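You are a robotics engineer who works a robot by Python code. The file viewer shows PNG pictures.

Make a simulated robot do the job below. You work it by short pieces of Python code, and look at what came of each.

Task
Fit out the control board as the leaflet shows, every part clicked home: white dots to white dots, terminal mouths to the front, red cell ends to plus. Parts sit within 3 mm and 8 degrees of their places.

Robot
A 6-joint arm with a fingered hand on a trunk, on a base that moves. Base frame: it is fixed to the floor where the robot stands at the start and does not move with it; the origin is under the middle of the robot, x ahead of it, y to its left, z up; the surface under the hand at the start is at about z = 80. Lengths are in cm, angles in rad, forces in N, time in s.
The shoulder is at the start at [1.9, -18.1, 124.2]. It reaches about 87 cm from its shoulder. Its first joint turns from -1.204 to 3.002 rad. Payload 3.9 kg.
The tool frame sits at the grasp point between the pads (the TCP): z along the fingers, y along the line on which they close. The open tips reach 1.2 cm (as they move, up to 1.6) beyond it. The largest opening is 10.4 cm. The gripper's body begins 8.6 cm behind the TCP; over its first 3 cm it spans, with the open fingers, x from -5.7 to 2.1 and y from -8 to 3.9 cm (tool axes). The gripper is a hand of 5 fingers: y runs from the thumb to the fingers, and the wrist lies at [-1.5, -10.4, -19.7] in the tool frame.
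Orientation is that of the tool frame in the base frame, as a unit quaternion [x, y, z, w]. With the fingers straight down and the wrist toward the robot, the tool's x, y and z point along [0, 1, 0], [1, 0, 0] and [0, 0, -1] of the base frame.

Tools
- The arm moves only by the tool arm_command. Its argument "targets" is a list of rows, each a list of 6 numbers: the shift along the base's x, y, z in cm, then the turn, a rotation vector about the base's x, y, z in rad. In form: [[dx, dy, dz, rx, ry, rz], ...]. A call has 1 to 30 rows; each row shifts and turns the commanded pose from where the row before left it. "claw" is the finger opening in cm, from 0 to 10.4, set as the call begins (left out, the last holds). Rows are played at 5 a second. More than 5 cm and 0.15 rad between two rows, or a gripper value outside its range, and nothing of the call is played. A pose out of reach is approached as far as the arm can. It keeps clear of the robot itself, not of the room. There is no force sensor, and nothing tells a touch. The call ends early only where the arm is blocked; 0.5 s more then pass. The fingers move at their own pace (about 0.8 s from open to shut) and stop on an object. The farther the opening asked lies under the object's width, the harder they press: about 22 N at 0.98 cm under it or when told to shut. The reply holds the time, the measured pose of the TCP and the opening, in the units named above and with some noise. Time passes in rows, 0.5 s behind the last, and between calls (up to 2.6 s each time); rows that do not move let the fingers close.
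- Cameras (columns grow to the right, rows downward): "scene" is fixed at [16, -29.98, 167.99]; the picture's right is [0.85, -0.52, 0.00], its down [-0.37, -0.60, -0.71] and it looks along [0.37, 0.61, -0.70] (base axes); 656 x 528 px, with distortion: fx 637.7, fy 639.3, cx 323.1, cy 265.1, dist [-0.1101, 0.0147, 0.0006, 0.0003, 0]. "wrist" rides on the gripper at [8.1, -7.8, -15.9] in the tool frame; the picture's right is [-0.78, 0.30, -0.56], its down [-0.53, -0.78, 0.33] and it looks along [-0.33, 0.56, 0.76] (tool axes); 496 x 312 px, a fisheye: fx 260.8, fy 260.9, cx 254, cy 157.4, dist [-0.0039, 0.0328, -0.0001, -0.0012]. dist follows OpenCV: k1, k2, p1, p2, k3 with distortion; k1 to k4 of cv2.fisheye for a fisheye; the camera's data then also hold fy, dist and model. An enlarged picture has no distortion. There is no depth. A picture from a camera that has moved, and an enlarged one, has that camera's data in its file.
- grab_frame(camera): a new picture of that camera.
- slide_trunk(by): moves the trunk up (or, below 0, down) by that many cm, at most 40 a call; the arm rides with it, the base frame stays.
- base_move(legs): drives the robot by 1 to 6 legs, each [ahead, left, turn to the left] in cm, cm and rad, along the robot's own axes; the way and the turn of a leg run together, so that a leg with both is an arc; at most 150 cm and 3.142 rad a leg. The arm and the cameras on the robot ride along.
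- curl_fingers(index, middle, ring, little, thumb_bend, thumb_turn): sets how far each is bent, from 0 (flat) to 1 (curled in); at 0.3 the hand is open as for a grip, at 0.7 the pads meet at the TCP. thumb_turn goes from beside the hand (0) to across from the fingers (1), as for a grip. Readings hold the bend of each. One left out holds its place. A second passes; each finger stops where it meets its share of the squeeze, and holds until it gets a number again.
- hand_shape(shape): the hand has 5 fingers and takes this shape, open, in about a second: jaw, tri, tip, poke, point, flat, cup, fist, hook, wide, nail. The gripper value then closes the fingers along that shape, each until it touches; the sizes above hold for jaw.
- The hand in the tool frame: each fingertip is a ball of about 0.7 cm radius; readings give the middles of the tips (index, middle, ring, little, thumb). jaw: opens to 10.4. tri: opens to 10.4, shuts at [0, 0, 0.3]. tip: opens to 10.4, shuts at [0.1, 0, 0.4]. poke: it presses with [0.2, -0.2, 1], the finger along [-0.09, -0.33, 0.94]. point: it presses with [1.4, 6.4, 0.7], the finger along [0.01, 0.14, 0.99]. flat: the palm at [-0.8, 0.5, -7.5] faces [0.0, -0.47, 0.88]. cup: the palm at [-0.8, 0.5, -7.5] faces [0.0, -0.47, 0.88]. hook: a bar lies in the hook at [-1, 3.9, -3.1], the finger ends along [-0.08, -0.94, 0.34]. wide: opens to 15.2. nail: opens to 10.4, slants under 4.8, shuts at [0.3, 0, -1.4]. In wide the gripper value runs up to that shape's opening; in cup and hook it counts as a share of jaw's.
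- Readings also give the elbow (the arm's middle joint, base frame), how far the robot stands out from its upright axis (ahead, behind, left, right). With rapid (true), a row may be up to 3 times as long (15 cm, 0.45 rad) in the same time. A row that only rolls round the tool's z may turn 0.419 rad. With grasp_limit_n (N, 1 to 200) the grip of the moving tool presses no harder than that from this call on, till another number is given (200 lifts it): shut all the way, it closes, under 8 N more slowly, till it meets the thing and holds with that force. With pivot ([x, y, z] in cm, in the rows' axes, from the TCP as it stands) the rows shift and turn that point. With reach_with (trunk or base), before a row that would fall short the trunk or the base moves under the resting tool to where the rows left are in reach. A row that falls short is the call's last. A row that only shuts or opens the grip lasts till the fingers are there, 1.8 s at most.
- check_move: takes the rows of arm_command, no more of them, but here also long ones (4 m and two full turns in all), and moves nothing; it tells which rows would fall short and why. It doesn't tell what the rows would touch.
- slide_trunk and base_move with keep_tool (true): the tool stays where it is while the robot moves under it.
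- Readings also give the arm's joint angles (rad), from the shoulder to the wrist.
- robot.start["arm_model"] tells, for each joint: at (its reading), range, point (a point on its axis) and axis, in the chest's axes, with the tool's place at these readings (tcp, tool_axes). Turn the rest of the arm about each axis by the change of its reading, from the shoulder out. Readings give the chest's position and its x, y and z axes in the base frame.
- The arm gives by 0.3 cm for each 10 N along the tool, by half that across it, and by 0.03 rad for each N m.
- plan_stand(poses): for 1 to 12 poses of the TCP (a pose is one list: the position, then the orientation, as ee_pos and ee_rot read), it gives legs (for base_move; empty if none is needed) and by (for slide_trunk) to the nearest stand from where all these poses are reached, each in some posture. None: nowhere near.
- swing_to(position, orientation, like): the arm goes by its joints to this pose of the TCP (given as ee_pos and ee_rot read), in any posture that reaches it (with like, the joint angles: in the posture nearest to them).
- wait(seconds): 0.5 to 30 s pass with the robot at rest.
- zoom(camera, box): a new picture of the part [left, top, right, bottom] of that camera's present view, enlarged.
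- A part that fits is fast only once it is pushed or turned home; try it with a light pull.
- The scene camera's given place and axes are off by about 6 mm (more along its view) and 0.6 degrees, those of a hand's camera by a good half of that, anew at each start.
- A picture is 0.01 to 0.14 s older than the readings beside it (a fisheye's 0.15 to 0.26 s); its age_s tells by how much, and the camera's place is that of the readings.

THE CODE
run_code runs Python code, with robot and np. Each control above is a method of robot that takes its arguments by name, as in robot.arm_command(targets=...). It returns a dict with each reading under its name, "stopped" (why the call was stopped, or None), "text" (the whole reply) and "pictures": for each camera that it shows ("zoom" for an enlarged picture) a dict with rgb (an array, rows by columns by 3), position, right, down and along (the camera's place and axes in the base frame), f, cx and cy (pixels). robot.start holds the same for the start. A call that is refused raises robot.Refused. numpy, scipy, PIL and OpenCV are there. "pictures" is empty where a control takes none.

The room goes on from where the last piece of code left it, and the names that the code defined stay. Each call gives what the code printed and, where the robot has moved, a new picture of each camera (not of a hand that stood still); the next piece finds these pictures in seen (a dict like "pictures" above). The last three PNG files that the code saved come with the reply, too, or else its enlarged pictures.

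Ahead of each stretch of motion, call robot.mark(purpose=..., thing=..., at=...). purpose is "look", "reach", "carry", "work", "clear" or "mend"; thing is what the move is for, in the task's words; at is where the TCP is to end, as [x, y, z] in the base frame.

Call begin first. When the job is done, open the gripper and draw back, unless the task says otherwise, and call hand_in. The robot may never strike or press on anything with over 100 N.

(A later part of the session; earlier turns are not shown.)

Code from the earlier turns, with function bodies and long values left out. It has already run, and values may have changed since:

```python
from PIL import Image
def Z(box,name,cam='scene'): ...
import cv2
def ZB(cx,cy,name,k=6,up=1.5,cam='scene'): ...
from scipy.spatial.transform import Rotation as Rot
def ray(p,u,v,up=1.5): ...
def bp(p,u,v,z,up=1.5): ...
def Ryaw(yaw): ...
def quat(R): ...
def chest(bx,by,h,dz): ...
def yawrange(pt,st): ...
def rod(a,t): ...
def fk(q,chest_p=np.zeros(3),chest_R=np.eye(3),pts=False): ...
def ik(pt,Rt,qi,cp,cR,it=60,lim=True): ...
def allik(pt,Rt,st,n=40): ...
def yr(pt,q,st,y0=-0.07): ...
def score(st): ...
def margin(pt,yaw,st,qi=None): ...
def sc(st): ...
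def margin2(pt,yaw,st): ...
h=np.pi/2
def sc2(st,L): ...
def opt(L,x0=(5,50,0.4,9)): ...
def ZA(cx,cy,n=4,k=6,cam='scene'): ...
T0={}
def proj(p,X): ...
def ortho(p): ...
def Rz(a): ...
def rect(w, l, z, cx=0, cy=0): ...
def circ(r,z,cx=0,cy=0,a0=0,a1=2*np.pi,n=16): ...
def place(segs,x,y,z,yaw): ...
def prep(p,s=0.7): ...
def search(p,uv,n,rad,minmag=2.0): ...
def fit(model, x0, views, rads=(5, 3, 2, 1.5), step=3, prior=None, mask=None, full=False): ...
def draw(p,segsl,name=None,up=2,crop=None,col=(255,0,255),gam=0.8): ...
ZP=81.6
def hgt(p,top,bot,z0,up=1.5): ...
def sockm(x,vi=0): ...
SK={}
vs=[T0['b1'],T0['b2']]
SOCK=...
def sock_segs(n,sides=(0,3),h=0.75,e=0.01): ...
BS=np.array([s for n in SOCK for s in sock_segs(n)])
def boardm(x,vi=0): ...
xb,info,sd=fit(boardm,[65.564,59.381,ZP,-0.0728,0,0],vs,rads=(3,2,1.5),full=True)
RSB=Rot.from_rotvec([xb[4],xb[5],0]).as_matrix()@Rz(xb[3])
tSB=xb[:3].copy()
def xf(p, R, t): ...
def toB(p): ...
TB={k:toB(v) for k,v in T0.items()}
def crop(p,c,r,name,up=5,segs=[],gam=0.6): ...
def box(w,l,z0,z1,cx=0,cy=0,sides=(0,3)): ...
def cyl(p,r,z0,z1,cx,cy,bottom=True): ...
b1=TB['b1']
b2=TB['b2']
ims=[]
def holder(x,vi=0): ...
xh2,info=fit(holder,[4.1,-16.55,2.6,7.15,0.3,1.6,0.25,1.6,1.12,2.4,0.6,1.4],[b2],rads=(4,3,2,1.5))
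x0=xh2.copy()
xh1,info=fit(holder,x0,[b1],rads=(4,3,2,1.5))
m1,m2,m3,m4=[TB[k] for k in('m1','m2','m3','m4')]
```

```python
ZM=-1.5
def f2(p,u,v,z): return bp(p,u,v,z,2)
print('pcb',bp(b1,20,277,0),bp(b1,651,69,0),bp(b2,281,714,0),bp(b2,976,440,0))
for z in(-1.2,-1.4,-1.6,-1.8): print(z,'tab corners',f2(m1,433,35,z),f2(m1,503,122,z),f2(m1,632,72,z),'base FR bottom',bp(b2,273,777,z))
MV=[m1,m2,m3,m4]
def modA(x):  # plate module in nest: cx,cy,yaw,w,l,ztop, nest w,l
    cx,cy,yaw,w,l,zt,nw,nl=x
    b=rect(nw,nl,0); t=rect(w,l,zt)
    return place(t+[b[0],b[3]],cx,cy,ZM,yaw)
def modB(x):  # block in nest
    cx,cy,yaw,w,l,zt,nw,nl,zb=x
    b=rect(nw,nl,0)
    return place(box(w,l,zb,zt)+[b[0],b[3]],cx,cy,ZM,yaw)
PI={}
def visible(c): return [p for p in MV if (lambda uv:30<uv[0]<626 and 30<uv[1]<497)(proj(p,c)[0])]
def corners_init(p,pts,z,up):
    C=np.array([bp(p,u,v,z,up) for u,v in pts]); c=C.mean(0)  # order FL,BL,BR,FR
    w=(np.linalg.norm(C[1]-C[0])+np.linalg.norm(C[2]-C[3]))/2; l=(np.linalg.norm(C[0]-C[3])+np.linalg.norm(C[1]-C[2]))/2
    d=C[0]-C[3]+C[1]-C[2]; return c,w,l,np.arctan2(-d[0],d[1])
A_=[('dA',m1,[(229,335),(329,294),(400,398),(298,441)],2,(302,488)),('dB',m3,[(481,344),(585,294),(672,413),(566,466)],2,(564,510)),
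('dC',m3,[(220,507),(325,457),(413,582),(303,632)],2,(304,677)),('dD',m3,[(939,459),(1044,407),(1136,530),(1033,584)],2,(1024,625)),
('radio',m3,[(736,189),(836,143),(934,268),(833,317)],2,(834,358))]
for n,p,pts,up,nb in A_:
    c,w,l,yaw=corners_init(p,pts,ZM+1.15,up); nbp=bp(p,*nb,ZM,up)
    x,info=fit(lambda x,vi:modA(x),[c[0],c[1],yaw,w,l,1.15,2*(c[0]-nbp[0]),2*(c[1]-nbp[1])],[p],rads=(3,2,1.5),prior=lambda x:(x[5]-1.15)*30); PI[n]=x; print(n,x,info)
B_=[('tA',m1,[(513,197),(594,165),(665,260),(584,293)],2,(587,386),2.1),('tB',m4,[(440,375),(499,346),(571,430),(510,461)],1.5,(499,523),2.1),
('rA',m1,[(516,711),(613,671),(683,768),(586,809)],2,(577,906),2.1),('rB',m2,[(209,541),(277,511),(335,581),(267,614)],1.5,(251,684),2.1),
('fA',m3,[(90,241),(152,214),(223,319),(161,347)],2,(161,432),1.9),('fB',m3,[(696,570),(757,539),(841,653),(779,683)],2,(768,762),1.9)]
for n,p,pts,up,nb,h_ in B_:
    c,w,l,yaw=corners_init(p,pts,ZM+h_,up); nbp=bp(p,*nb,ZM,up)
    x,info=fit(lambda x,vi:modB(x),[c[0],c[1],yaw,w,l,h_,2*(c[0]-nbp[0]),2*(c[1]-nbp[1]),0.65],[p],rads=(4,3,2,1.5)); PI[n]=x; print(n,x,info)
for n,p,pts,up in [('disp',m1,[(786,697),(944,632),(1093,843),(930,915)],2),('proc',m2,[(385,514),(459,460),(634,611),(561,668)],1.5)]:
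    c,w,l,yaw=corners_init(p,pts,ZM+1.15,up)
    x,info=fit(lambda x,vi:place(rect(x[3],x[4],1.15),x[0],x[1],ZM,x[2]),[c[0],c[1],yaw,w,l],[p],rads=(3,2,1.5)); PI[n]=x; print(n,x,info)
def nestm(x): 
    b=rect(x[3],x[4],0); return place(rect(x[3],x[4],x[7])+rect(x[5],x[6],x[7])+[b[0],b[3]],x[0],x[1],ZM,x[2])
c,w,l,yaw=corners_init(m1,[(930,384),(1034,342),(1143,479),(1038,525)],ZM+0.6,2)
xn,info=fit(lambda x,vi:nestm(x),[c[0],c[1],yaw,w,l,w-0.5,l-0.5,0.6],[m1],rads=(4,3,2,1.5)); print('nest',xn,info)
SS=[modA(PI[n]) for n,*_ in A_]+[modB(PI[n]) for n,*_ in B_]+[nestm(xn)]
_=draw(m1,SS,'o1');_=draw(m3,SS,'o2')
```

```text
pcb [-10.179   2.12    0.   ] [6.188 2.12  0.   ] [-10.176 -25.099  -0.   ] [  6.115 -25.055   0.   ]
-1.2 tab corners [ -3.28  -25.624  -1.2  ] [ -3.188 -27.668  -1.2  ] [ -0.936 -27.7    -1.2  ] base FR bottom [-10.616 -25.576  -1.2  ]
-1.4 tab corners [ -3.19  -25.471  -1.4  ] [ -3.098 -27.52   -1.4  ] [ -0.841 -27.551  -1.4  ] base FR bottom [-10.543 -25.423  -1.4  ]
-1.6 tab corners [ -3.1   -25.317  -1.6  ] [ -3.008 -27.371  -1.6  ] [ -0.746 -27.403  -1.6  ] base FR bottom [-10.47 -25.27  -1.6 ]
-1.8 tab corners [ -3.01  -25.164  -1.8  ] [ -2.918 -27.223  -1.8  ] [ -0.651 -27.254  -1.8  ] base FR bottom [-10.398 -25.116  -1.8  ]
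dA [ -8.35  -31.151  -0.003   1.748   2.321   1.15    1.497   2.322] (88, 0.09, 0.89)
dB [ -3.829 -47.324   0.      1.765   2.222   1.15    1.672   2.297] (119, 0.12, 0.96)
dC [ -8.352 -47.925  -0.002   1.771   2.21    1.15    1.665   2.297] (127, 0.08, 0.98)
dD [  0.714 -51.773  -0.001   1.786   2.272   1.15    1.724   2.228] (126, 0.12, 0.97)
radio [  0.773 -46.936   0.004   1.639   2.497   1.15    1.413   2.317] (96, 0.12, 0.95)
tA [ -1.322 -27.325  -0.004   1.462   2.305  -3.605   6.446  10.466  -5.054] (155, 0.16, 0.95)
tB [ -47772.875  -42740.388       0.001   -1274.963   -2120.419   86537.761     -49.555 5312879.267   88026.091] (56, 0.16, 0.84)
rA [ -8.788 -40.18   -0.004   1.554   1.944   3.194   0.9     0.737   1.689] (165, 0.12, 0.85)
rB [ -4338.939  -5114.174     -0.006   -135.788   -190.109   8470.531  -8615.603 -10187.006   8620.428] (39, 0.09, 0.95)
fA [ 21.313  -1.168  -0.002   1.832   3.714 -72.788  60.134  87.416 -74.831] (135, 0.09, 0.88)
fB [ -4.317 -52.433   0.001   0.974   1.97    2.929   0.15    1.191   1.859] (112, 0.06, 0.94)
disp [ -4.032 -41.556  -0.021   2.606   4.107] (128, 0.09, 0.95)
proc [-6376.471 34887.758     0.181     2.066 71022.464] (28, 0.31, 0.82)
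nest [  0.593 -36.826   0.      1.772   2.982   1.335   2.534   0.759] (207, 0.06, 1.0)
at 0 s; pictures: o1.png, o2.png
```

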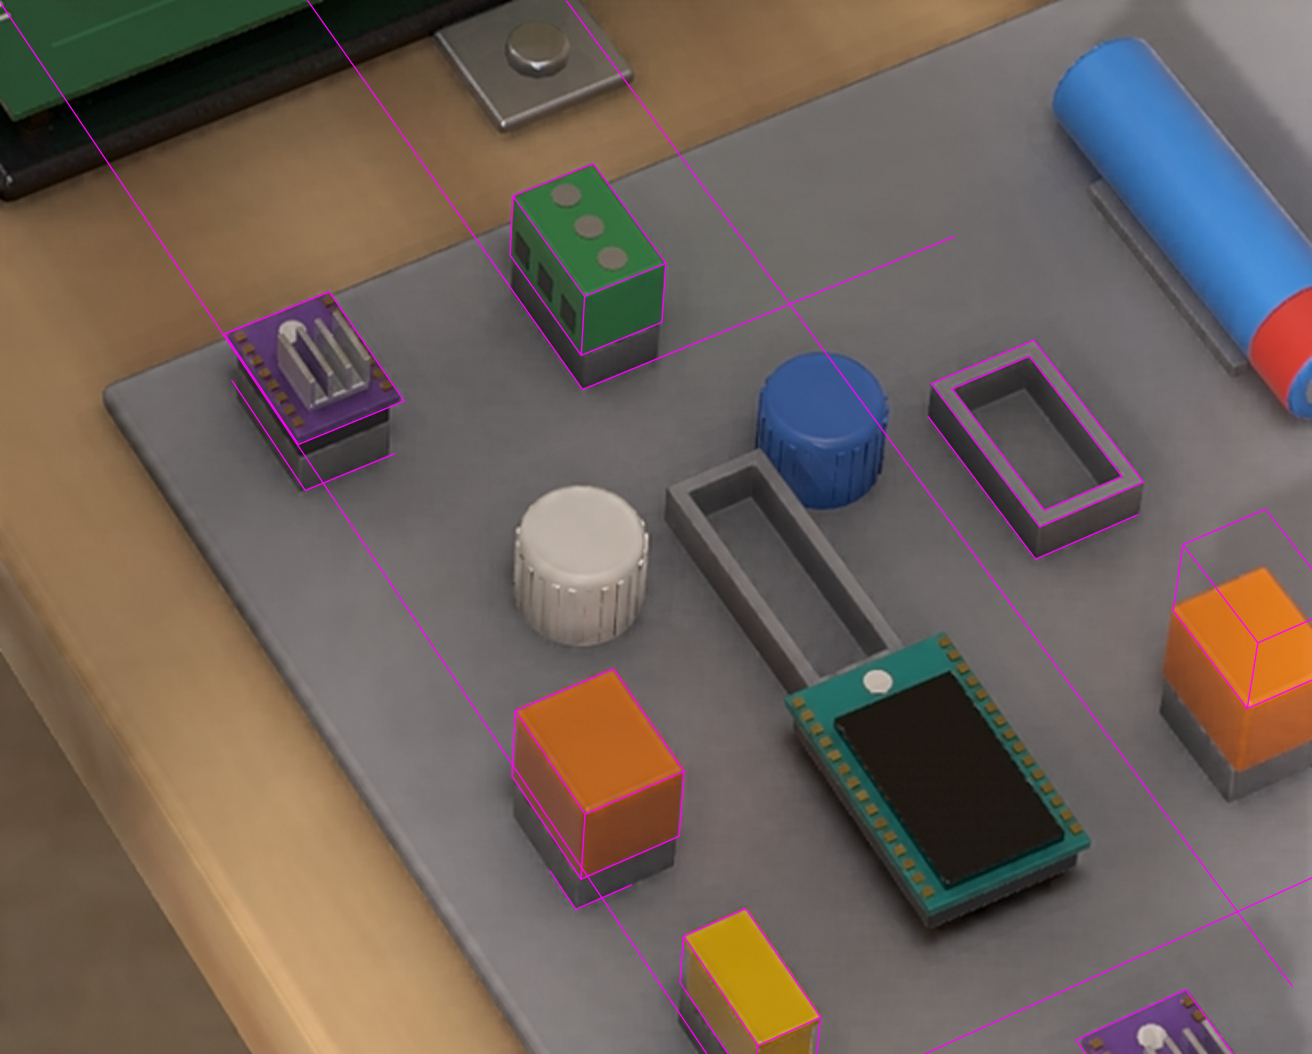

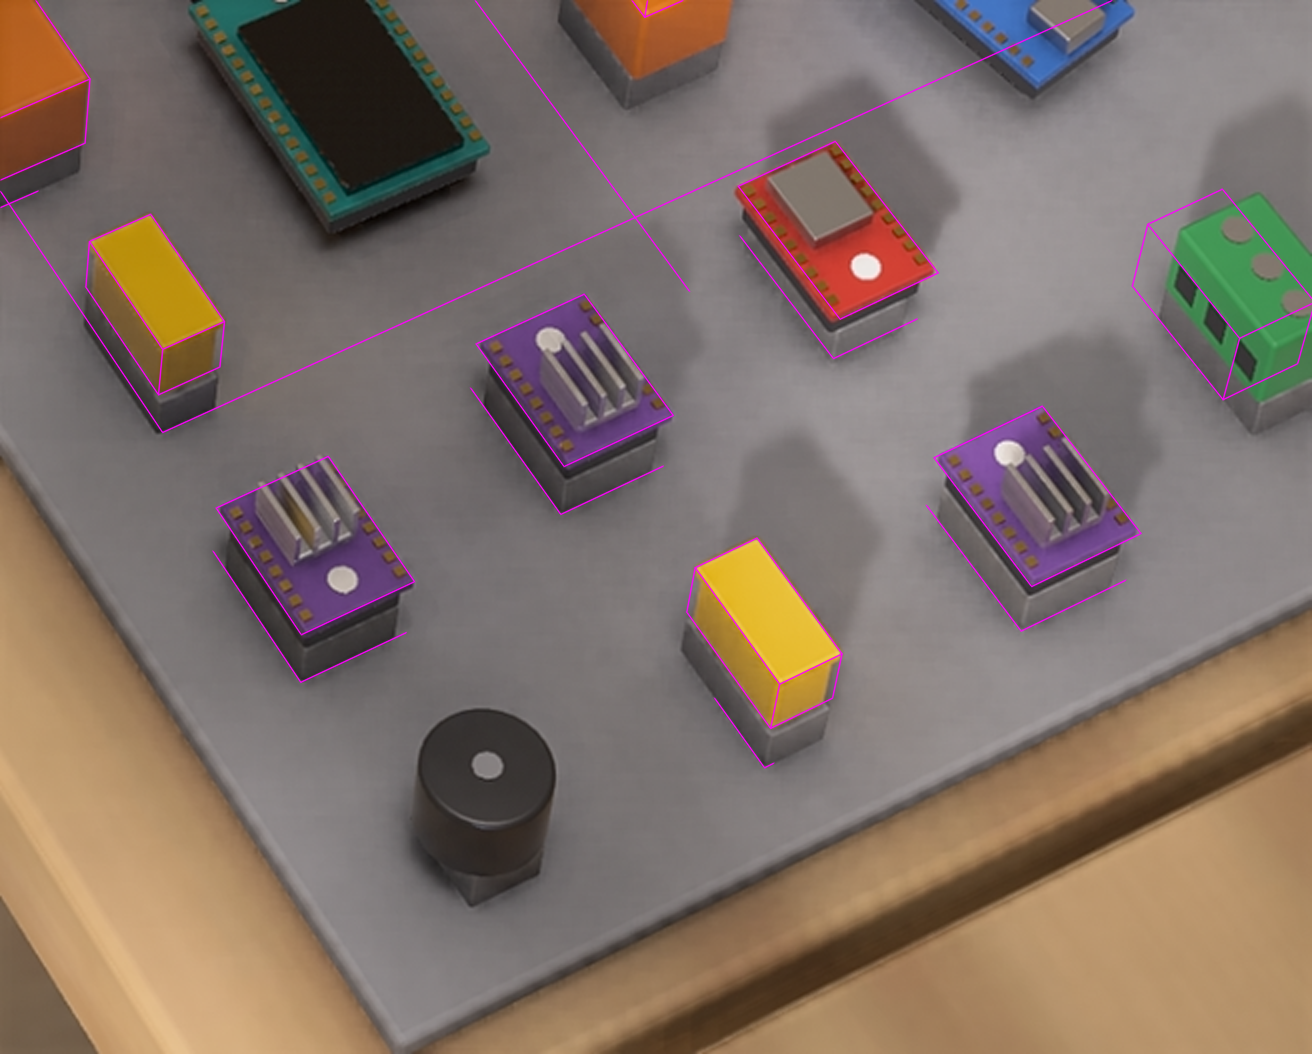

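```python
L=[((54.7,28.5,82),0),((54.7,28.5,87),0),((58.1,12.1,85),0),((62.2,7.4,82),0),((62.2,7.4,85),0),((53.5,11.8,82),-h),((53.5,11.8,85),-h),((64.6,47.8,83),h),((64.6,47.8,86),h),((65.4,59.1,86),0),
((63,14,82),-h),((63,14,85),-h),((63.7,36.7,83),h),((63.7,36.7,86),h),((67.5,16.5,81),0.18),((54,21,86),0),((61.3,59.3,86.5),0),((54,17,85),0),((57,7.5,85),0),((53,7,85),0),((67,9,82),0),((56.2,42.5,87),0),((55.9,38,87),0)]
for x0 in [(4,50,0.35,8),(0,42,0.5,6),(6,54,0.2,5)]:
    st,s=opt(L,x0); print(st,s)
for st in [(3.5,51,0.35,9.5)]:
    for pt,y in L+[((71,7.5,81.5),0),((71,7.5,81.5),-0.4),((71,7.5,81.5),0.4),((57.4,59.6,87),0.5),((71.7,16.7,81.5),-h),((71.7,16.7,81.5),h),((68.5,42,83.5),h),((68.5,42,83.5),-h),((69.5,54.5,83),0)]:
        m,sv,q,el=margin2(pt,y,st); print('   ',pt,round(y,2),round(m,2),round(sv,3),q.round(2),el.round(0) if el is not None else None)
```

```text
[ 3.5  53.46  0.32 10.  ] 0.146
[ 2.52 51.89  0.33  9.11] 0.135
[ 2.72 54.78  0.29  7.64] 0.136
    (54.7, 28.5, 82) 0 0.79 0.429 [-0.13  0.39  0.    1.72  0.04 -0.99  0.58] [ 14.  22. 103.]
    (54.7, 28.5, 87) 0 0.63 0.37 [-0.14  0.46  0.    1.88  0.1  -1.13  0.62] [ 14.  20. 104.]
    (58.1, 12.1, 85) 0 0.91 0.261 [-0.24  0.89  0.    1.55  0.52 -0.71  0.62] [ 17.   9. 113.]
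    (62.2, 7.4, 82) 0 1.14 0.227 [ 0.04  0.8   0.    1.18  0.71 -0.67  0.2 ] [ 22.  13. 111.]
    (62.2, 7.4, 85) 0 1.13 0.237 [-0.03  0.88  0.    1.29  0.73 -0.71  0.3 ] [ 22.  11. 112.]
    (53.5, 11.8, 82) -1.57 0.37 0.349 [ 0.13  0.49  0.    1.31 -0.12 -1.64  1.89] [ 22.  22. 105.]
    (53.5, 11.8, 85) -1.57 0.28 0.343 [ 0.11  0.53  0.    1.41 -0.08 -1.73  1.88] [ 22.  21. 106.]
    (64.6, 47.8, 83) 1.57 0.6 0.185 [ 0.72  0.2   0.    0.83  0.79 -1.37 -1.36] [ 35.  36. 111.]
    (64.6, 47.8, 86) 1.57 0.55 0.239 [ 0.68  0.21  0.    0.99  0.78 -1.45 -1.28] [ 34.  36. 110.]
    (65.4, 59.1, 86) 0 0.15 0.321 [ 0.56 -0.25  0.    1.   -0.61 -1.    0.68] [ 26.  49. 107.]
    (63, 14, 82) -1.57 0.58 0.202 [ 0.57  0.39  0.    0.72 -0.3  -1.43  1.83] [ 33.  29. 109.]
    (63, 14, 85) -1.57 0.47 0.249 [ 0.53  0.41  0.    0.87 -0.27 -1.54  1.79] [ 32.  28. 109.]
    (63.7, 36.7, 83) 1.57 0.57 0.191 [ 0.63  0.4   0.    0.9   0.97 -1.44 -1.45] [ 34.  29. 110.]
    (63.7, 36.7, 86) 1.57 0.5 0.236 [ 0.59  0.43  0.    1.05  0.99 -1.51 -1.36] [ 33.  28. 110.]
    (67.5, 16.5, 81) 0.18 0.99 0.238 [ 0.32  0.61  0.    1.03  0.65 -0.76 -0.09] [ 28.  20. 109.]
    (54, 21, 86) 0 0.68 0.304 [-0.31  0.74  0.    1.83  0.26 -0.92  0.78] [ 14.  12. 110.]
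    (61.3, 59.3, 86.5) 0 0.08 0.366 [ 0.43 -0.32  0.    1.2  -0.65 -1.06  0.62] [ 21.  49. 106.]
    (54, 17, 85) 0 0.76 0.27 [-0.38  0.85  0.    1.75  0.32 -0.78  0.82] [ 14.   9. 113.]
    (57, 7.5, 85) 0 0.81 0.198 [-0.35  1.01  0.    1.5   0.64 -0.57  0.62] [ 17.   7. 116.]
    (53, 7, 85) 0 0.53 0.117 [-0.62  1.14  0.    1.58  0.44 -0.4   1.  ] [ 16.   4. 121.]
    (67, 9, 82) 0 0.9 0.201 [ 0.32  0.7   0.    0.93  0.67 -0.71  0.03] [ 28.  18. 110.]
    (56.2, 42.5, 87) 0 0.37 0.432 [ 0.1  -0.03  0.    1.74 -0.29 -1.22  0.43] [ 16.  37. 101.]
    (55.9, 38, 87) 0 0.51 0.427 [ 0.04  0.11  0.    1.8  -0.17 -1.22  0.46] [ 15.  32. 101.]
    (71, 7.5, 81.5) 0 -0.04 -0.037 [ 0.84  0.64  0.    0.2   0.78 -0.56 -0.49] None
    (71, 7.5, 81.5) -0.4 0.3 0.038 [ 0.73  0.57  0.    0.33  0.2  -0.54  0.41] [ 36.  25. 114.]
    (71, 7.5, 81.5) 0.4 -0.2 -0.2 [ 0.81  0.7   0.    0.28  1.11 -0.84 -1.04] None
    (57.4, 59.6, 87) 0.5 0.1 0.432 [ 0.3  -0.3   0.    1.49 -0.26 -1.11 -0.06] [ 18.  48. 104.]
    (71.7, 16.7, 81.5) -1.57 -0.2 -0.205 [ 0.91  0.31  0.    0.2  -0.4  -1.21  1.84] None
    (71.7, 16.7, 81.5) 1.57 -0.49 -0.485 [ 1.08  0.57  0.    0.05  0.88 -1.52 -2.1 ] None
    (68.5, 42, 83.5) 1.57 -0.06 -0.061 [ 0.96  0.29  0.    0.39  0.84 -1.31 -1.6 ] None
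    (68.5, 42, 83.5) -1.57 -0.1 -0.095 [ 1.21 -0.04  0.   -0.29 -0.6  -1.23  2.33] None
    (69.5, 54.5, 83) 0 0.27 0.246 [ 0.65 -0.13  0.    0.77 -0.51 -0.85  0.7 ] [ 30.  46. 109.]
at 0 s; pictures: none, as the robot has not moved
```

```python
LOG=[]
def show(r,keys=('time_s','stopped','ee_pos','ee_rot','width','bend','joint angles','robot x, y, heading','chest position','trunk travel left (down, up)')):
    global last
    last=r; LOG.append({k:v for k,v in r.items() if k!='pictures'})
    print({k:r.get(k) for k in keys})
def leg(frm,to):
    w=to[2]-frm[2]; d=Rz(-frm[2]-w/2)@np.r_[to[0]-frm[0],to[1]-frm[1],0]
    if abs(w)>1e-4: d*= (w/2)/np.sin(w/2)
    return [float(d[0]),float(d[1]),float(w)]
lg=leg((0.38,-0.06,0.003),(3.5,52,0.335)); print(lg)
robot.mark(purpose='reach',thing='driver',at=[54.7,28.5,87])
r=robot.base_move(legs=[lg]); show(r); print(r['text'])
```

```text
[11.88638497730292, 51.02758129330413, 0.332]
{'time_s': 7.5, 'stopped': "stopped in leg 1: the robot was blocked (the scanner: something stands in the base's way); the commanded pose is now the measured one", 'ee_pos': [46.47, 43.01, 106.55], 'ee_rot': [0.584, 0.812, 0.002, -0.002], 'width': 10.34, 'bend': [0.3, 0.3, 0.3, 0.3, 0.3, 0.97], 'joint angles': [0.559, 0.696, 0.0, 2.337, -2.351, 2.023, -2.623], 'robot x, y, heading': [3.45, 50.29, 0.318], 'chest position': [1.33, 49.31, 124.25], 'trunk travel left (down, up)': [-34.6, 11.1]}
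time_s: 7.5
ee_pos: [46.47, 43.01, 106.55]
ee_rot: [0.584, 0.812, 0.002, -0.002]
width: 10.34
shape: jaw
bend: [0.3, 0.3, 0.3, 0.3, 0.3, 0.97]
fingertips: [[0.55, 5.78, 0.35], [-1.15, 5.94, 0.38], [-2.9, 5.88, -0.02], [-4.29, 5.65, -1.91], [0.01, -5.9, 0.27]]
joint angles: [0.559, 0.696, 0.0, 2.337, -2.351, 2.023, -2.623]
elbow: [31.85, 18.42, 103.64]
trunk travel left (down, up): [-34.6, 11.1]
robot x, y, heading: [3.45, 50.29, 0.318]
stands out: [46.4, 29.3, 28.6, 47.4]
chest position: [1.33, 49.31, 124.25]
chest axes: [[0.9483, 0.3156, -0.0344], [-0.3157, 0.9489, 0.0029], [0.0336, 0.0081, 0.9994]]
stopped in leg 1: the robot was blocked (the scanner: something stands in the base's way); the commanded pose is now the measured one
at 8 s; pictures: scene, wrist
```

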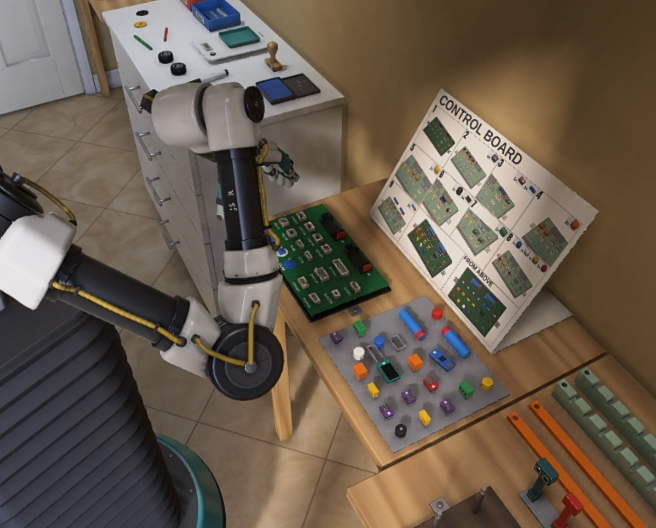

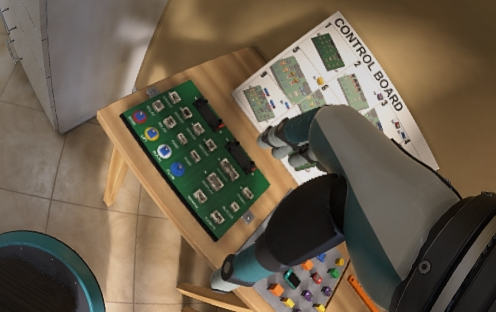

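```python
for st in [(3.45,50.29,0.318,9.5),(3.45,50.29,0.318,7)]:
    print(st,[ (round(m,2),round(sv,2)) for m,sv,q,el in [margin2(pt,y,st) for pt,y in L]])
def WZ(cx,cy,k=3,n=2):
    return ZA(cx,cy,n=n,k=k,cam='wrist')
def WB(box,n=2,cam='wrist'):
    ims=[]
    for i in range(n):
        p=robot.zoom(camera=cam,box=[int(round(b)) for b in box])['pictures']['zoom']; ims.append(p['rgb'].astype(np.float32))
    p=dict(p); p['rgb']=np.mean(ims,0); return p
W1=[WB([120,80,270,235]),WB([250,235,360,312])]
for w in W1: print({k:(v if k!='rgb' else v.shape) for k,v in w.items()})
print({k:v for k,v in seen['wrist'].items() if k!='rgb'})
w=xf(W1[0],RSB,tSB)
_=draw(w,[BS],'o1'); _=draw(W1[1],[],'o2')
```

```text
(3.45, 50.29, 0.318, 9.5) [(np.float64(0.72), np.float64(0.43)), (np.float64(0.65), np.float64(0.39)), (np.float64(0.96), np.float64(0.3)), (np.float64(1.14), np.float64(0.24)), (np.float64(1.2), np.float64(0.26)), (np.float64(0.38), np.float64(0.36)), (np.float64(0.28), np.float64(0.36)), (np.float64(0.55), np.float64(0.16)), (np.float64(0.56), np.float64(0.22)), (np.float64(0.11), np.float64(0.3)), (np.float64(0.6), np.float64(0.19)), (np.float64(0.48), np.float64(0.24)), (np.float64(0.57), np.float64(0.18)), (np.float64(0.49), np.float64(0.23)), (np.float64(0.96), np.float64(0.24)), (np.float64(0.69), np.float64(0.34)), (np.float64(0.05), np.float64(0.35)), (np.float64(0.76), np.float64(0.32)), (np.float64(0.91), np.float64(0.23)), (np.float64(0.65), np.float64(0.17)), (np.float64(0.88), np.float64(0.21)), (np.float64(0.31), np.float64(0.43)), (np.float64(0.45), np.float64(0.43))]
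(3.45, 50.29, 0.318, 7) [(np.float64(0.73), np.float64(0.42)), (np.float64(0.58), np.float64(0.36)), (np.float64(0.89), np.float64(0.27)), (np.float64(1.21), np.float64(0.26)), (np.float64(1.15), np.float64(0.26)), (np.float64(0.3), np.float64(0.36)), (np.float64(0.21), np.float64(0.35)), (np.float64(0.56), np.float64(0.21)), (np.float64(0.5), np.float64(0.26)), (np.float64(0.1), np.float64(0.33)), (np.float64(0.5), np.float64(0.23)), (np.float64(0.4), np.float64(0.27)), (np.float64(0.51), np.float64(0.22)), (np.float64(0.44), np.float64(0.26)), (np.float64(0.99), np.float64(0.27)), (np.float64(0.62), np.float64(0.29)), (np.float64(0.03), np.float64(0.37)), (np.float64(0.69), np.float64(0.26)), (np.float64(0.83), np.float64(0.2)), (np.float64(0.5), np.float64(0.08)), (np.float64(1.0), np.float64(0.24)), (np.float64(0.31), np.float64(0.43)), (np.float64(0.45), np.float64(0.42))]
{'position': array([ 36.57,  48.17, 122.34]), 'right': array([ 0.528, -0.645,  0.553]), 'down': array([-0.567, -0.752, -0.336]), 'along': array([ 0.633, -0.136, -0.762]), 'f': 736.9, 'cx': 439.0, 'cy': 247.6, 'age_s': 0.21, 'rgb': (496, 496, 3)}
{'position': array([ 36.57,  48.17, 122.34]), 'right': array([ 0.528, -0.645,  0.553]), 'down': array([-0.567, -0.752, -0.336]), 'along': array([ 0.633, -0.136, -0.762]), 'f': 976.7, 'cx': 16.9, 'cy': -250.8, 'age_s': 0.21, 'rgb': (496, 496, 3)}
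{'position': array([ 36.57,  48.17, 122.34]), 'right': array([ 0.528, -0.645,  0.553]), 'down': array([-0.567, -0.752, -0.336]), 'along': array([ 0.633, -0.136, -0.762]), 'f': 260.8, 'cx': 254.0, 'cy': 157.4, 'fy': 260.9, 'dist': array([-0.004,  0.033, -0.   , -0.001]), 'model': 'fisheye', 'age_s': 0.21}
at 8 s; pictures: o1.png, o2.png
```

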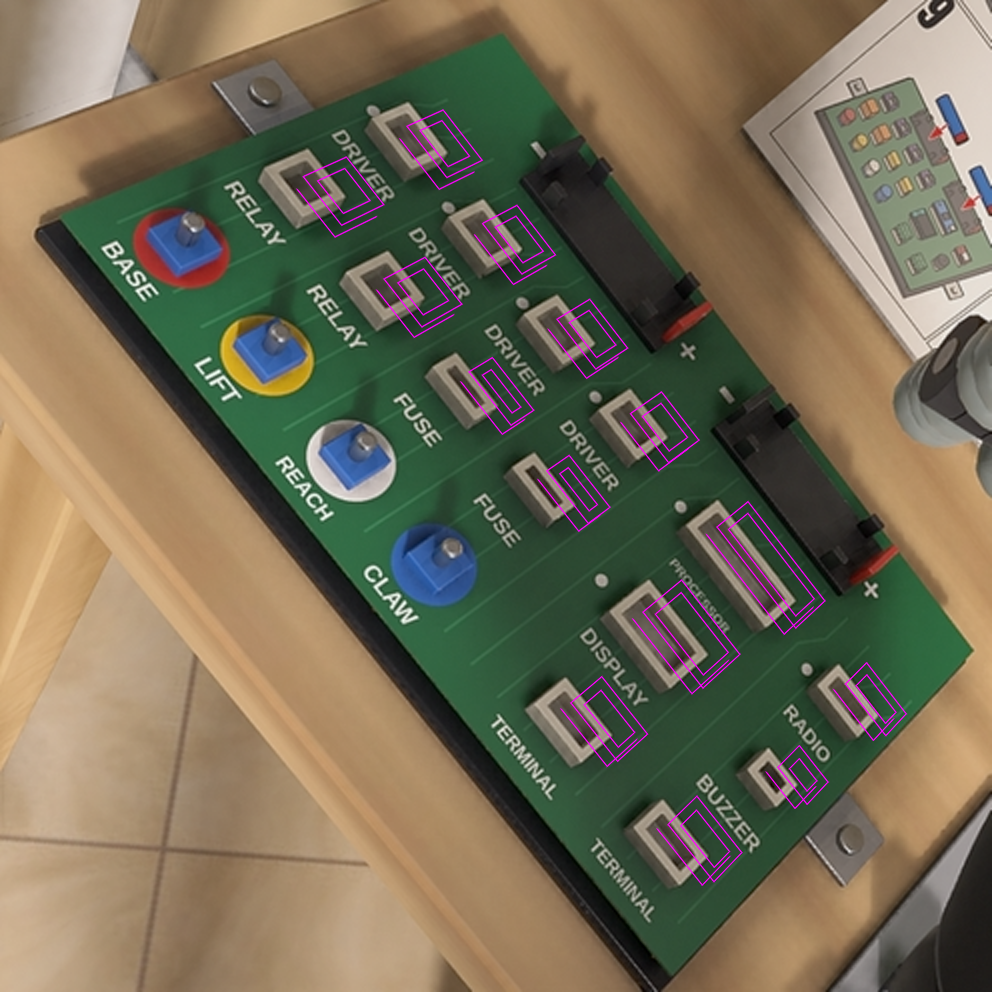

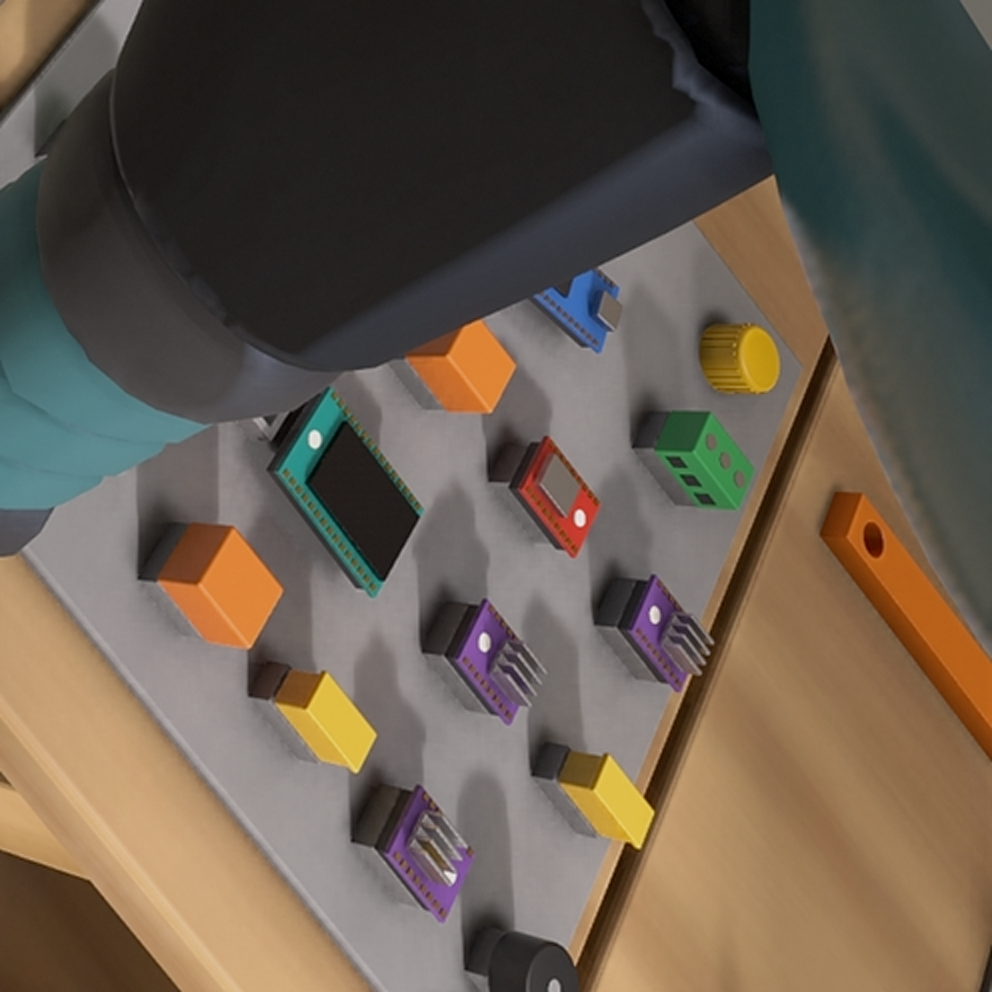

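```python
def vsides(cam,cx,cy,w,l,yaw=0):
    d=Rz(-yaw)@(np.array(cam)-[cx,cy,0]); s=[]
    if d[0]<-w/2-0.08*d[2]: s.append(0)
    if d[1]>l/2+0.08*d[2]: s.append(1)
    if d[0]>w/2+0.08*d[2]: s.append(2)
    if d[1]<-l/2-0.08*d[2]: s.append(3)
    return tuple(s)
FILLED=set()
def board_segs(cam):
    return np.array([s for n in SOCK if n not in FILLED for s in sock_segs(n,vsides(cam,SOCK[n][0],SOCK[n][1],SOCK[n][2]+.6,SOCK[n][3]+.6))])
def campose(views,S,x0=np.zeros(6),rads=(6,4,2,1.5),prior=None,mask=None,piv=None):
    # moves the model by a rigid motion about its centre; returns views with corrected camera
    c=S.reshape(-1,3).mean(0) if piv is None else np.array(piv,float)
    def m(x,vi): return (S-c)@cv2.Rodrigues(np.array(x[3:6]))[0].T+c+x[:3]
    x,info,sd=fit(m,x0,views,rads=rads,prior=prior,mask=mask,full=True)
    R=cv2.Rodrigues(x[3:6])[0]; t=c+x[:3]-R@c
    return (R,t),x,info,sd
w=xf(W1[0],RSB,tSB)
d0=bp(w,406,140,0.75,2); print(d0)
S=board_segs(w['position'])
(R_,t_),x,info,sd=campose([w],S,np.r_[d0[:2],0,0,0,0],rads=(8,5,3,2,1.5)); print(x,info,sd)
W1B=[xf(xf(v,RSB,tSB),R_,t_) for v in W1]
RWB=RSB@R_; tWB=tSB+RSB@t_
print('board in base by wrist',tWB,Rot.from_matrix(RWB).as_rotvec())
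def tri(obs):
    A=np.zeros((3,3)); b=np.zeros(3); RR=[]
    for p,u,v,up in obs:
        o,d=ray(p,u,v,up); M=np.eye(3)-np.outer(d,d); A+=M; b+=M@o; RR.append((M,o))
    X=np.linalg.solve(A,b); return X,[round(float(np.linalg.norm(M@(X-o))),3) for M,o in RR]
wm=W1B[1]
print('dB dot',tri([(m3,549,340,2),(wm,485,642,2)]))
print('dD dot',tri([(m3,1008,453,2),(wm,655,614,2)]))
print('radio dot',tri([(m3,866,266,2),(wm,580,518,2)]))
print('disp dot',tri([(m1,877,681,2),(wm,315,439,2)]))
print('relay FR top',tri([(m1,586,809,2),(wm,248,648,2)]))
print('term mid',tri([(m3,1267,266,2),(wm,724,459,2)]))
print('buz',tri([(m3,487,765,2),(wm,554,986,2)]))
_=draw(W1B[0],[S],'o1')
```

```text
[-1.094  0.598  0.75 ]
[-0.954  0.674  0.09  -0.001  0.005 -0.003] (848, 0.06, 0.99) [0.008 0.003 0.013 0.001 0.001 0.001]
board in base by wrist [64.596 59.934 81.827] [-0.002  0.002 -0.077]
dB dot (array([ -4.13 , -47.049,   0.44 ]), [0.009, 0.009])
dD dot (array([  0.377, -51.42 ,   0.433]), [0.01, 0.01])
radio dot (array([  0.384, -48.04 ,   0.426]), [0.004, 0.004])
disp dot (array([ -4.275, -40.241,   0.319]), [0.001, 0.001])
relay FR top (array([ -9.372, -40.839,   1.267]), [0.025, 0.025])
term mid (array([  4.904, -50.911,   1.091]), [0.004, 0.004])
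buz (array([ -8.584, -52.435,   0.917]), [0.017, 0.017])
at 8 s; pictures: o1.png
```

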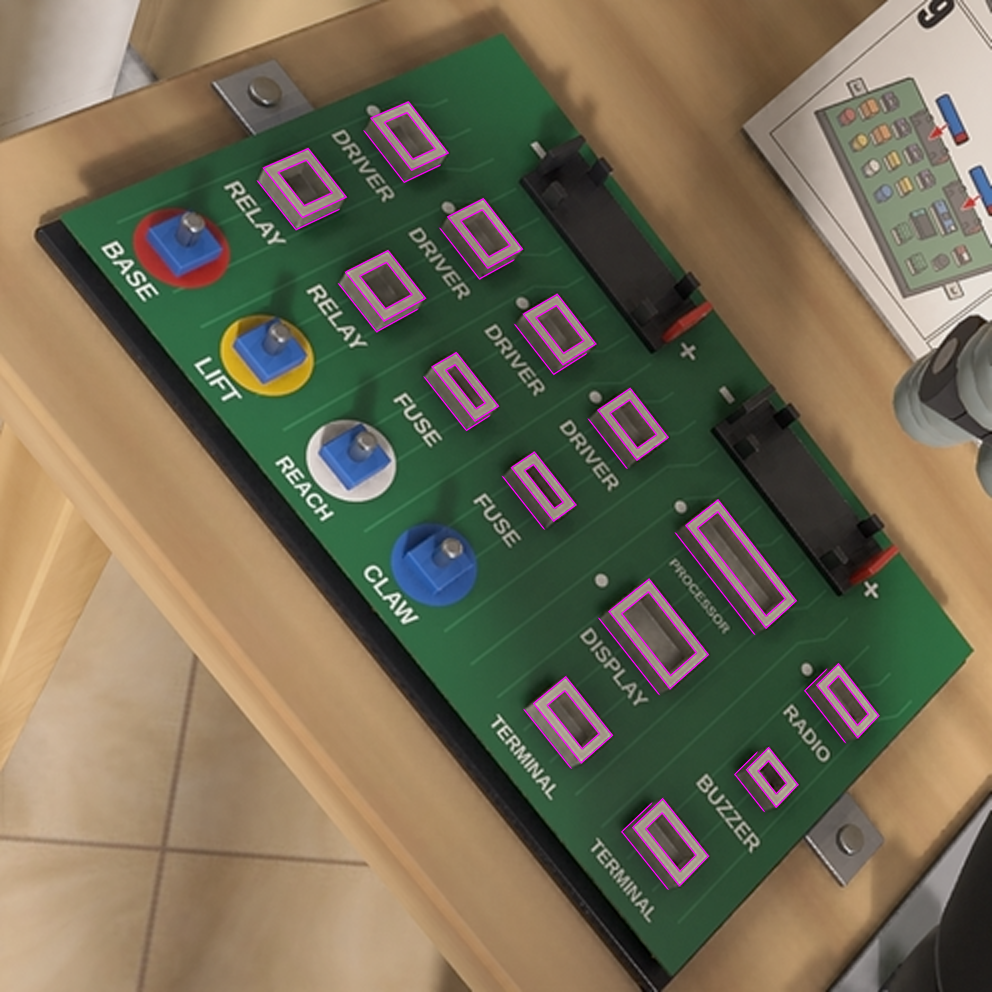

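```python
def vbox(p,w,l,z0,z1,cx,cy,yaw,top=True,vert=True):
    sd=vsides(p['position']-[0,0,z1],cx,cy,w,l,yaw); S=box(w,l,z0,z1,sides=sd)
    if not vert: S=S[:4+len(sd)]
    if not top: S=S[4:]
    return list(place(S,cx,cy,0,yaw)) if len(S) else []
PJ={}
ALLS=[[],[]]
def fitA(n,p,c,w,l):
    V=[p,wm]
    def m(x,vi):
        cx,cy,yaw,w,l,zt,nw,nl,zm=x
        return np.array(list(place(rect(w,l,zt),cx,cy,0,yaw))+vbox(V[vi],nw,nl,zm,zm+.75,cx,cy,yaw,top=False))
    x,info=fit(m,[c[0],c[1],0,w,l,0.42,SOCK[n][2]+.57,SOCK[n][3]+.57,-0.95],V,rads=(4,3,2,1.5)); print(n,x,info)
    for i in(0,1): ALLS[i].append(m(x,i))
    return x
for k,n,p,pts,up,nb in [(a[0],'radio' if a[0]=='radio' else 'drv1')+a[1:] for a in A_[1:]]:
    c,w,l,yaw=corners_init(p,pts,0.42,up); PJ[k]=fitA(n,p,c,w,l)
def fitB(n,p,c,w,l,zt):
    V=[p,wm]
    def m(x,vi):
        cx,cy,yaw,w,l,zt,zb=x
        return np.array(vbox(V[vi],w,l,zb,zt,cx,cy,yaw))
    x,info=fit(m,[c[0],c[1],0,w,l,zt,-0.2],V,rads=(4,3,2,1.5)); print(n,x,info)
    for i in(0,1): ALLS[i].append(m(x,i))
    return x
ZT={'t':1.08,'r':1.3,'f':1.0}
for n,p,pts,up,nb,h_ in B_[1:]:
    c,w,l,yaw=corners_init(p,pts,ZT[n[0]],up); PJ[n]=fitB(n,p,c,w,l,ZT[n[0]])
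_=draw(m3,ALLS[0],'o1');_=draw(wm,ALLS[1],'o2',up=2.5)
```

```text
drv1 [ -4.158 -47.705  -0.002   1.745   2.202   0.376   1.394   1.972  -1.063] (184, 0.14, 0.92)
drv1 [ -8.642 -48.303  -0.002   1.757   2.192   0.382   1.472   2.046  -0.991] (198, 0.12, 0.94)
drv1 [  0.356 -52.111   0.001   1.773   2.251   0.366   1.448   1.989  -1.048] (191, 0.2, 0.91)
radio [  0.378 -47.315   0.001   1.767   2.405   0.301   1.173   2.164  -1.071] (170, 0.13, 0.94)
tB [  4.379 -50.729  -0.003   1.229   2.106   1.286  -0.173] (92, 0.21, 0.77)
rA [ -8.623 -39.915  -0.007   1.56    1.947   1.268  -0.251] (212, 0.26, 0.87)
rB [  1.086 -41.725  -0.004   1.636   1.741   1.085  -0.433] (46, 0.21, 0.85)
fA [ -8.619 -44.059  -0.001   0.973   1.971   0.985  -0.106] (157, 0.18, 0.85)
fB [ -4.118 -52.224   0.003   0.979   1.98    0.986  -0.094] (153, 0.1, 0.9)
at 8 s; pictures: o1.png, o2.png
```

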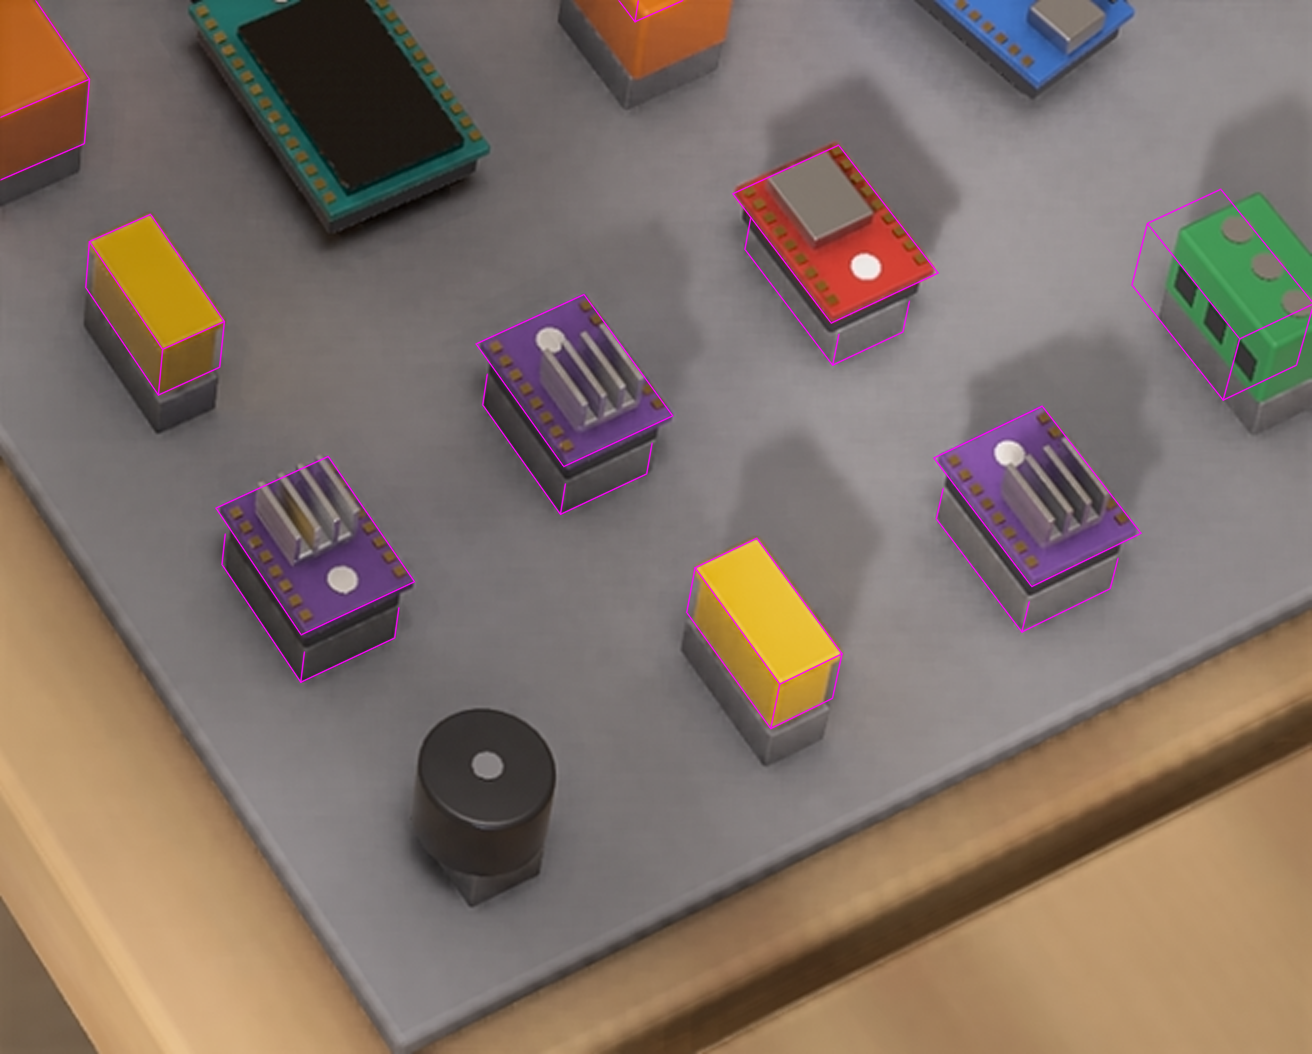

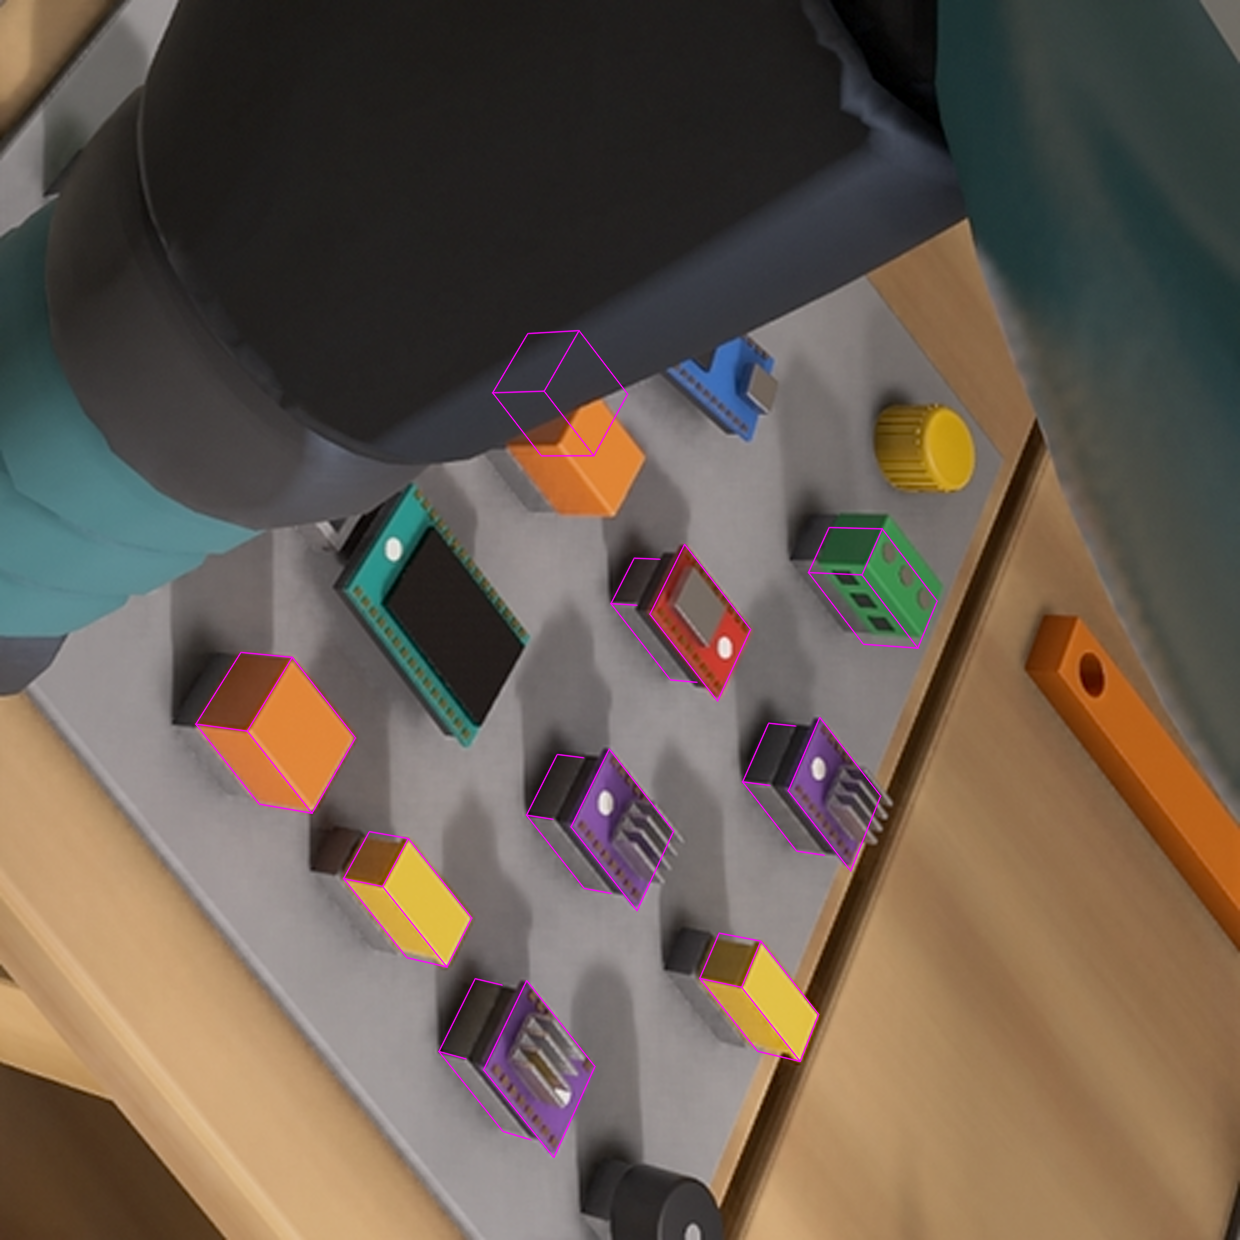

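```python
r=robot.slide_trunk(by=9.5); show(r)
r=robot.hand_shape(shape='tip'); show(r); print(r['fingertips'],r['chest axes'])
def chest_now(r=None):
    r=r or last; M=np.array(r['chest axes']).T; U,_,V=np.linalg.svd(M); return np.array(r['chest position']),U@V
c,Rc=chest_now()
YB=-0.075
tgt=np.array([53.6,29.0,92])
qe,e=ik(tgt,Ryaw(YB),[-0.13,0.45,0,1.9,0.1,-1.2,0.6],c,Rc); print(qe,e)
qs=np.array(r['joint angles'])
for s in np.linspace(0,1,11):
    p,R,P,A=fk(qs+(qe-qs)*s,c,Rc,True); print(round(s,1),p.round(0),'cam',(p+R@[8.1,-7.8,-15.9]).round(0),'wrist',P[5].round(0),'elbow',P[3].round(0),'z',R[:,2].round(2))
```

```text
{'time_s': 9.2, 'stopped': None, 'ee_pos': [46.44, 42.89, 115.91], 'ee_rot': [0.584, 0.812, 0.001, -0.003], 'width': 10.34, 'bend': [0.3, 0.3, 0.3, 0.3, 0.3, 0.97], 'joint angles': [0.525, 0.672, 0.0, 2.311, -2.384, 2.018, -2.656], 'robot x, y, heading': [3.44, 50.29, 0.318], 'chest position': [0.57, 49.08, 133.79], 'trunk travel left (down, up)': [-44.1, 1.6]}
{'time_s': 10.1, 'stopped': None, 'ee_pos': [46.46, 43.04, 116.03], 'ee_rot': [0.584, 0.812, 0.002, -0.002], 'width': 10.33, 'bend': [0.3, 0.9, 0.92, 0.92, 0.3, 0.97], 'joint angles': [0.529, 0.67, 0.0, 2.311, -2.384, 2.021, -2.656], 'robot x, y, heading': [3.45, 50.29, 0.318], 'chest position': [0.57, 49.1, 133.77], 'trunk travel left (down, up)': [-44.1, 1.6]}
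[[-0.05, 5.83, 0.22], [-1.0, -0.2, -4.21], [-2.51, -0.71, -5.04], [-3.73, -0.83, -5.68], [0.01, -5.9, 0.27]] [[0.9489, 0.3157, -0.0016], [-0.3157, 0.9489, 0.0029], [0.0025, -0.0022, 1.0]]
[-0.103  0.428  0.     2.005  0.098 -1.314  0.573] 1.2437597163351016e-07
0.0 [ 46.  43. 116.] cam [ 36.  48. 132.] wrist [ 37.  38. 136.] elbow [ 31.  19. 113.] z [ 0.  0. -1.]
0.1 [ 44.  52. 119.] cam [ 36.  48. 136.] wrist [ 37.  38. 135.] elbow [ 30.  19. 112.] z [-0.12  0.46 -0.88]
0.2 [ 41.  57. 125.] cam [ 38.  46. 140.] wrist [ 37.  37. 134.] elbow [ 29.  19. 110.] z [-0.31  0.82 -0.49]
0.3 [ 40.  58. 133.] cam [ 41.  41. 141.] wrist [ 38.  36. 132.] elbow [ 27.  20. 109.] z [-0.39  0.92  0.09]
0.4 [ 42.  55. 140.] cam [ 46.  36. 138.] wrist [ 39.  35. 131.] elbow [ 25.  20. 108.] z [-0.23  0.72  0.65]
0.5 [ 49.  48. 144.] cam [ 50.  33. 132.] wrist [ 40.  33. 129.] elbow [ 24.  20. 107.] z [0.17 0.33 0.93]
0.6 [ 57.  40. 140.] cam [ 51.  32. 123.] wrist [ 41.  32. 127.] elbow [ 22.  20. 106.] z [ 0.62 -0.09  0.78]
0.7 [ 63.  33. 131.] cam [ 50.  34. 117.] wrist [ 42.  31. 124.] elbow [ 20.  20. 105.] z [ 0.89 -0.37  0.27]
0.8 [ 65.  29. 117.] cam [ 47.  36. 113.] wrist [ 43.  30. 120.] elbow [ 18.  20. 105.] z [ 0.84 -0.41 -0.36]
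0.9 [ 62.  28. 103.] cam [ 46.  38. 111.] wrist [ 43.  29. 116.] elbow [ 16.  20. 104.] z [ 0.48 -0.26 -0.84]
1.0 [54. 29. 92.] cam [ 46.  38. 108.] wrist [ 43.  28. 112.] elbow [ 14.  20. 104.] z [-0.  0. -1.]
at 10 s; pictures: scene, wrist
```

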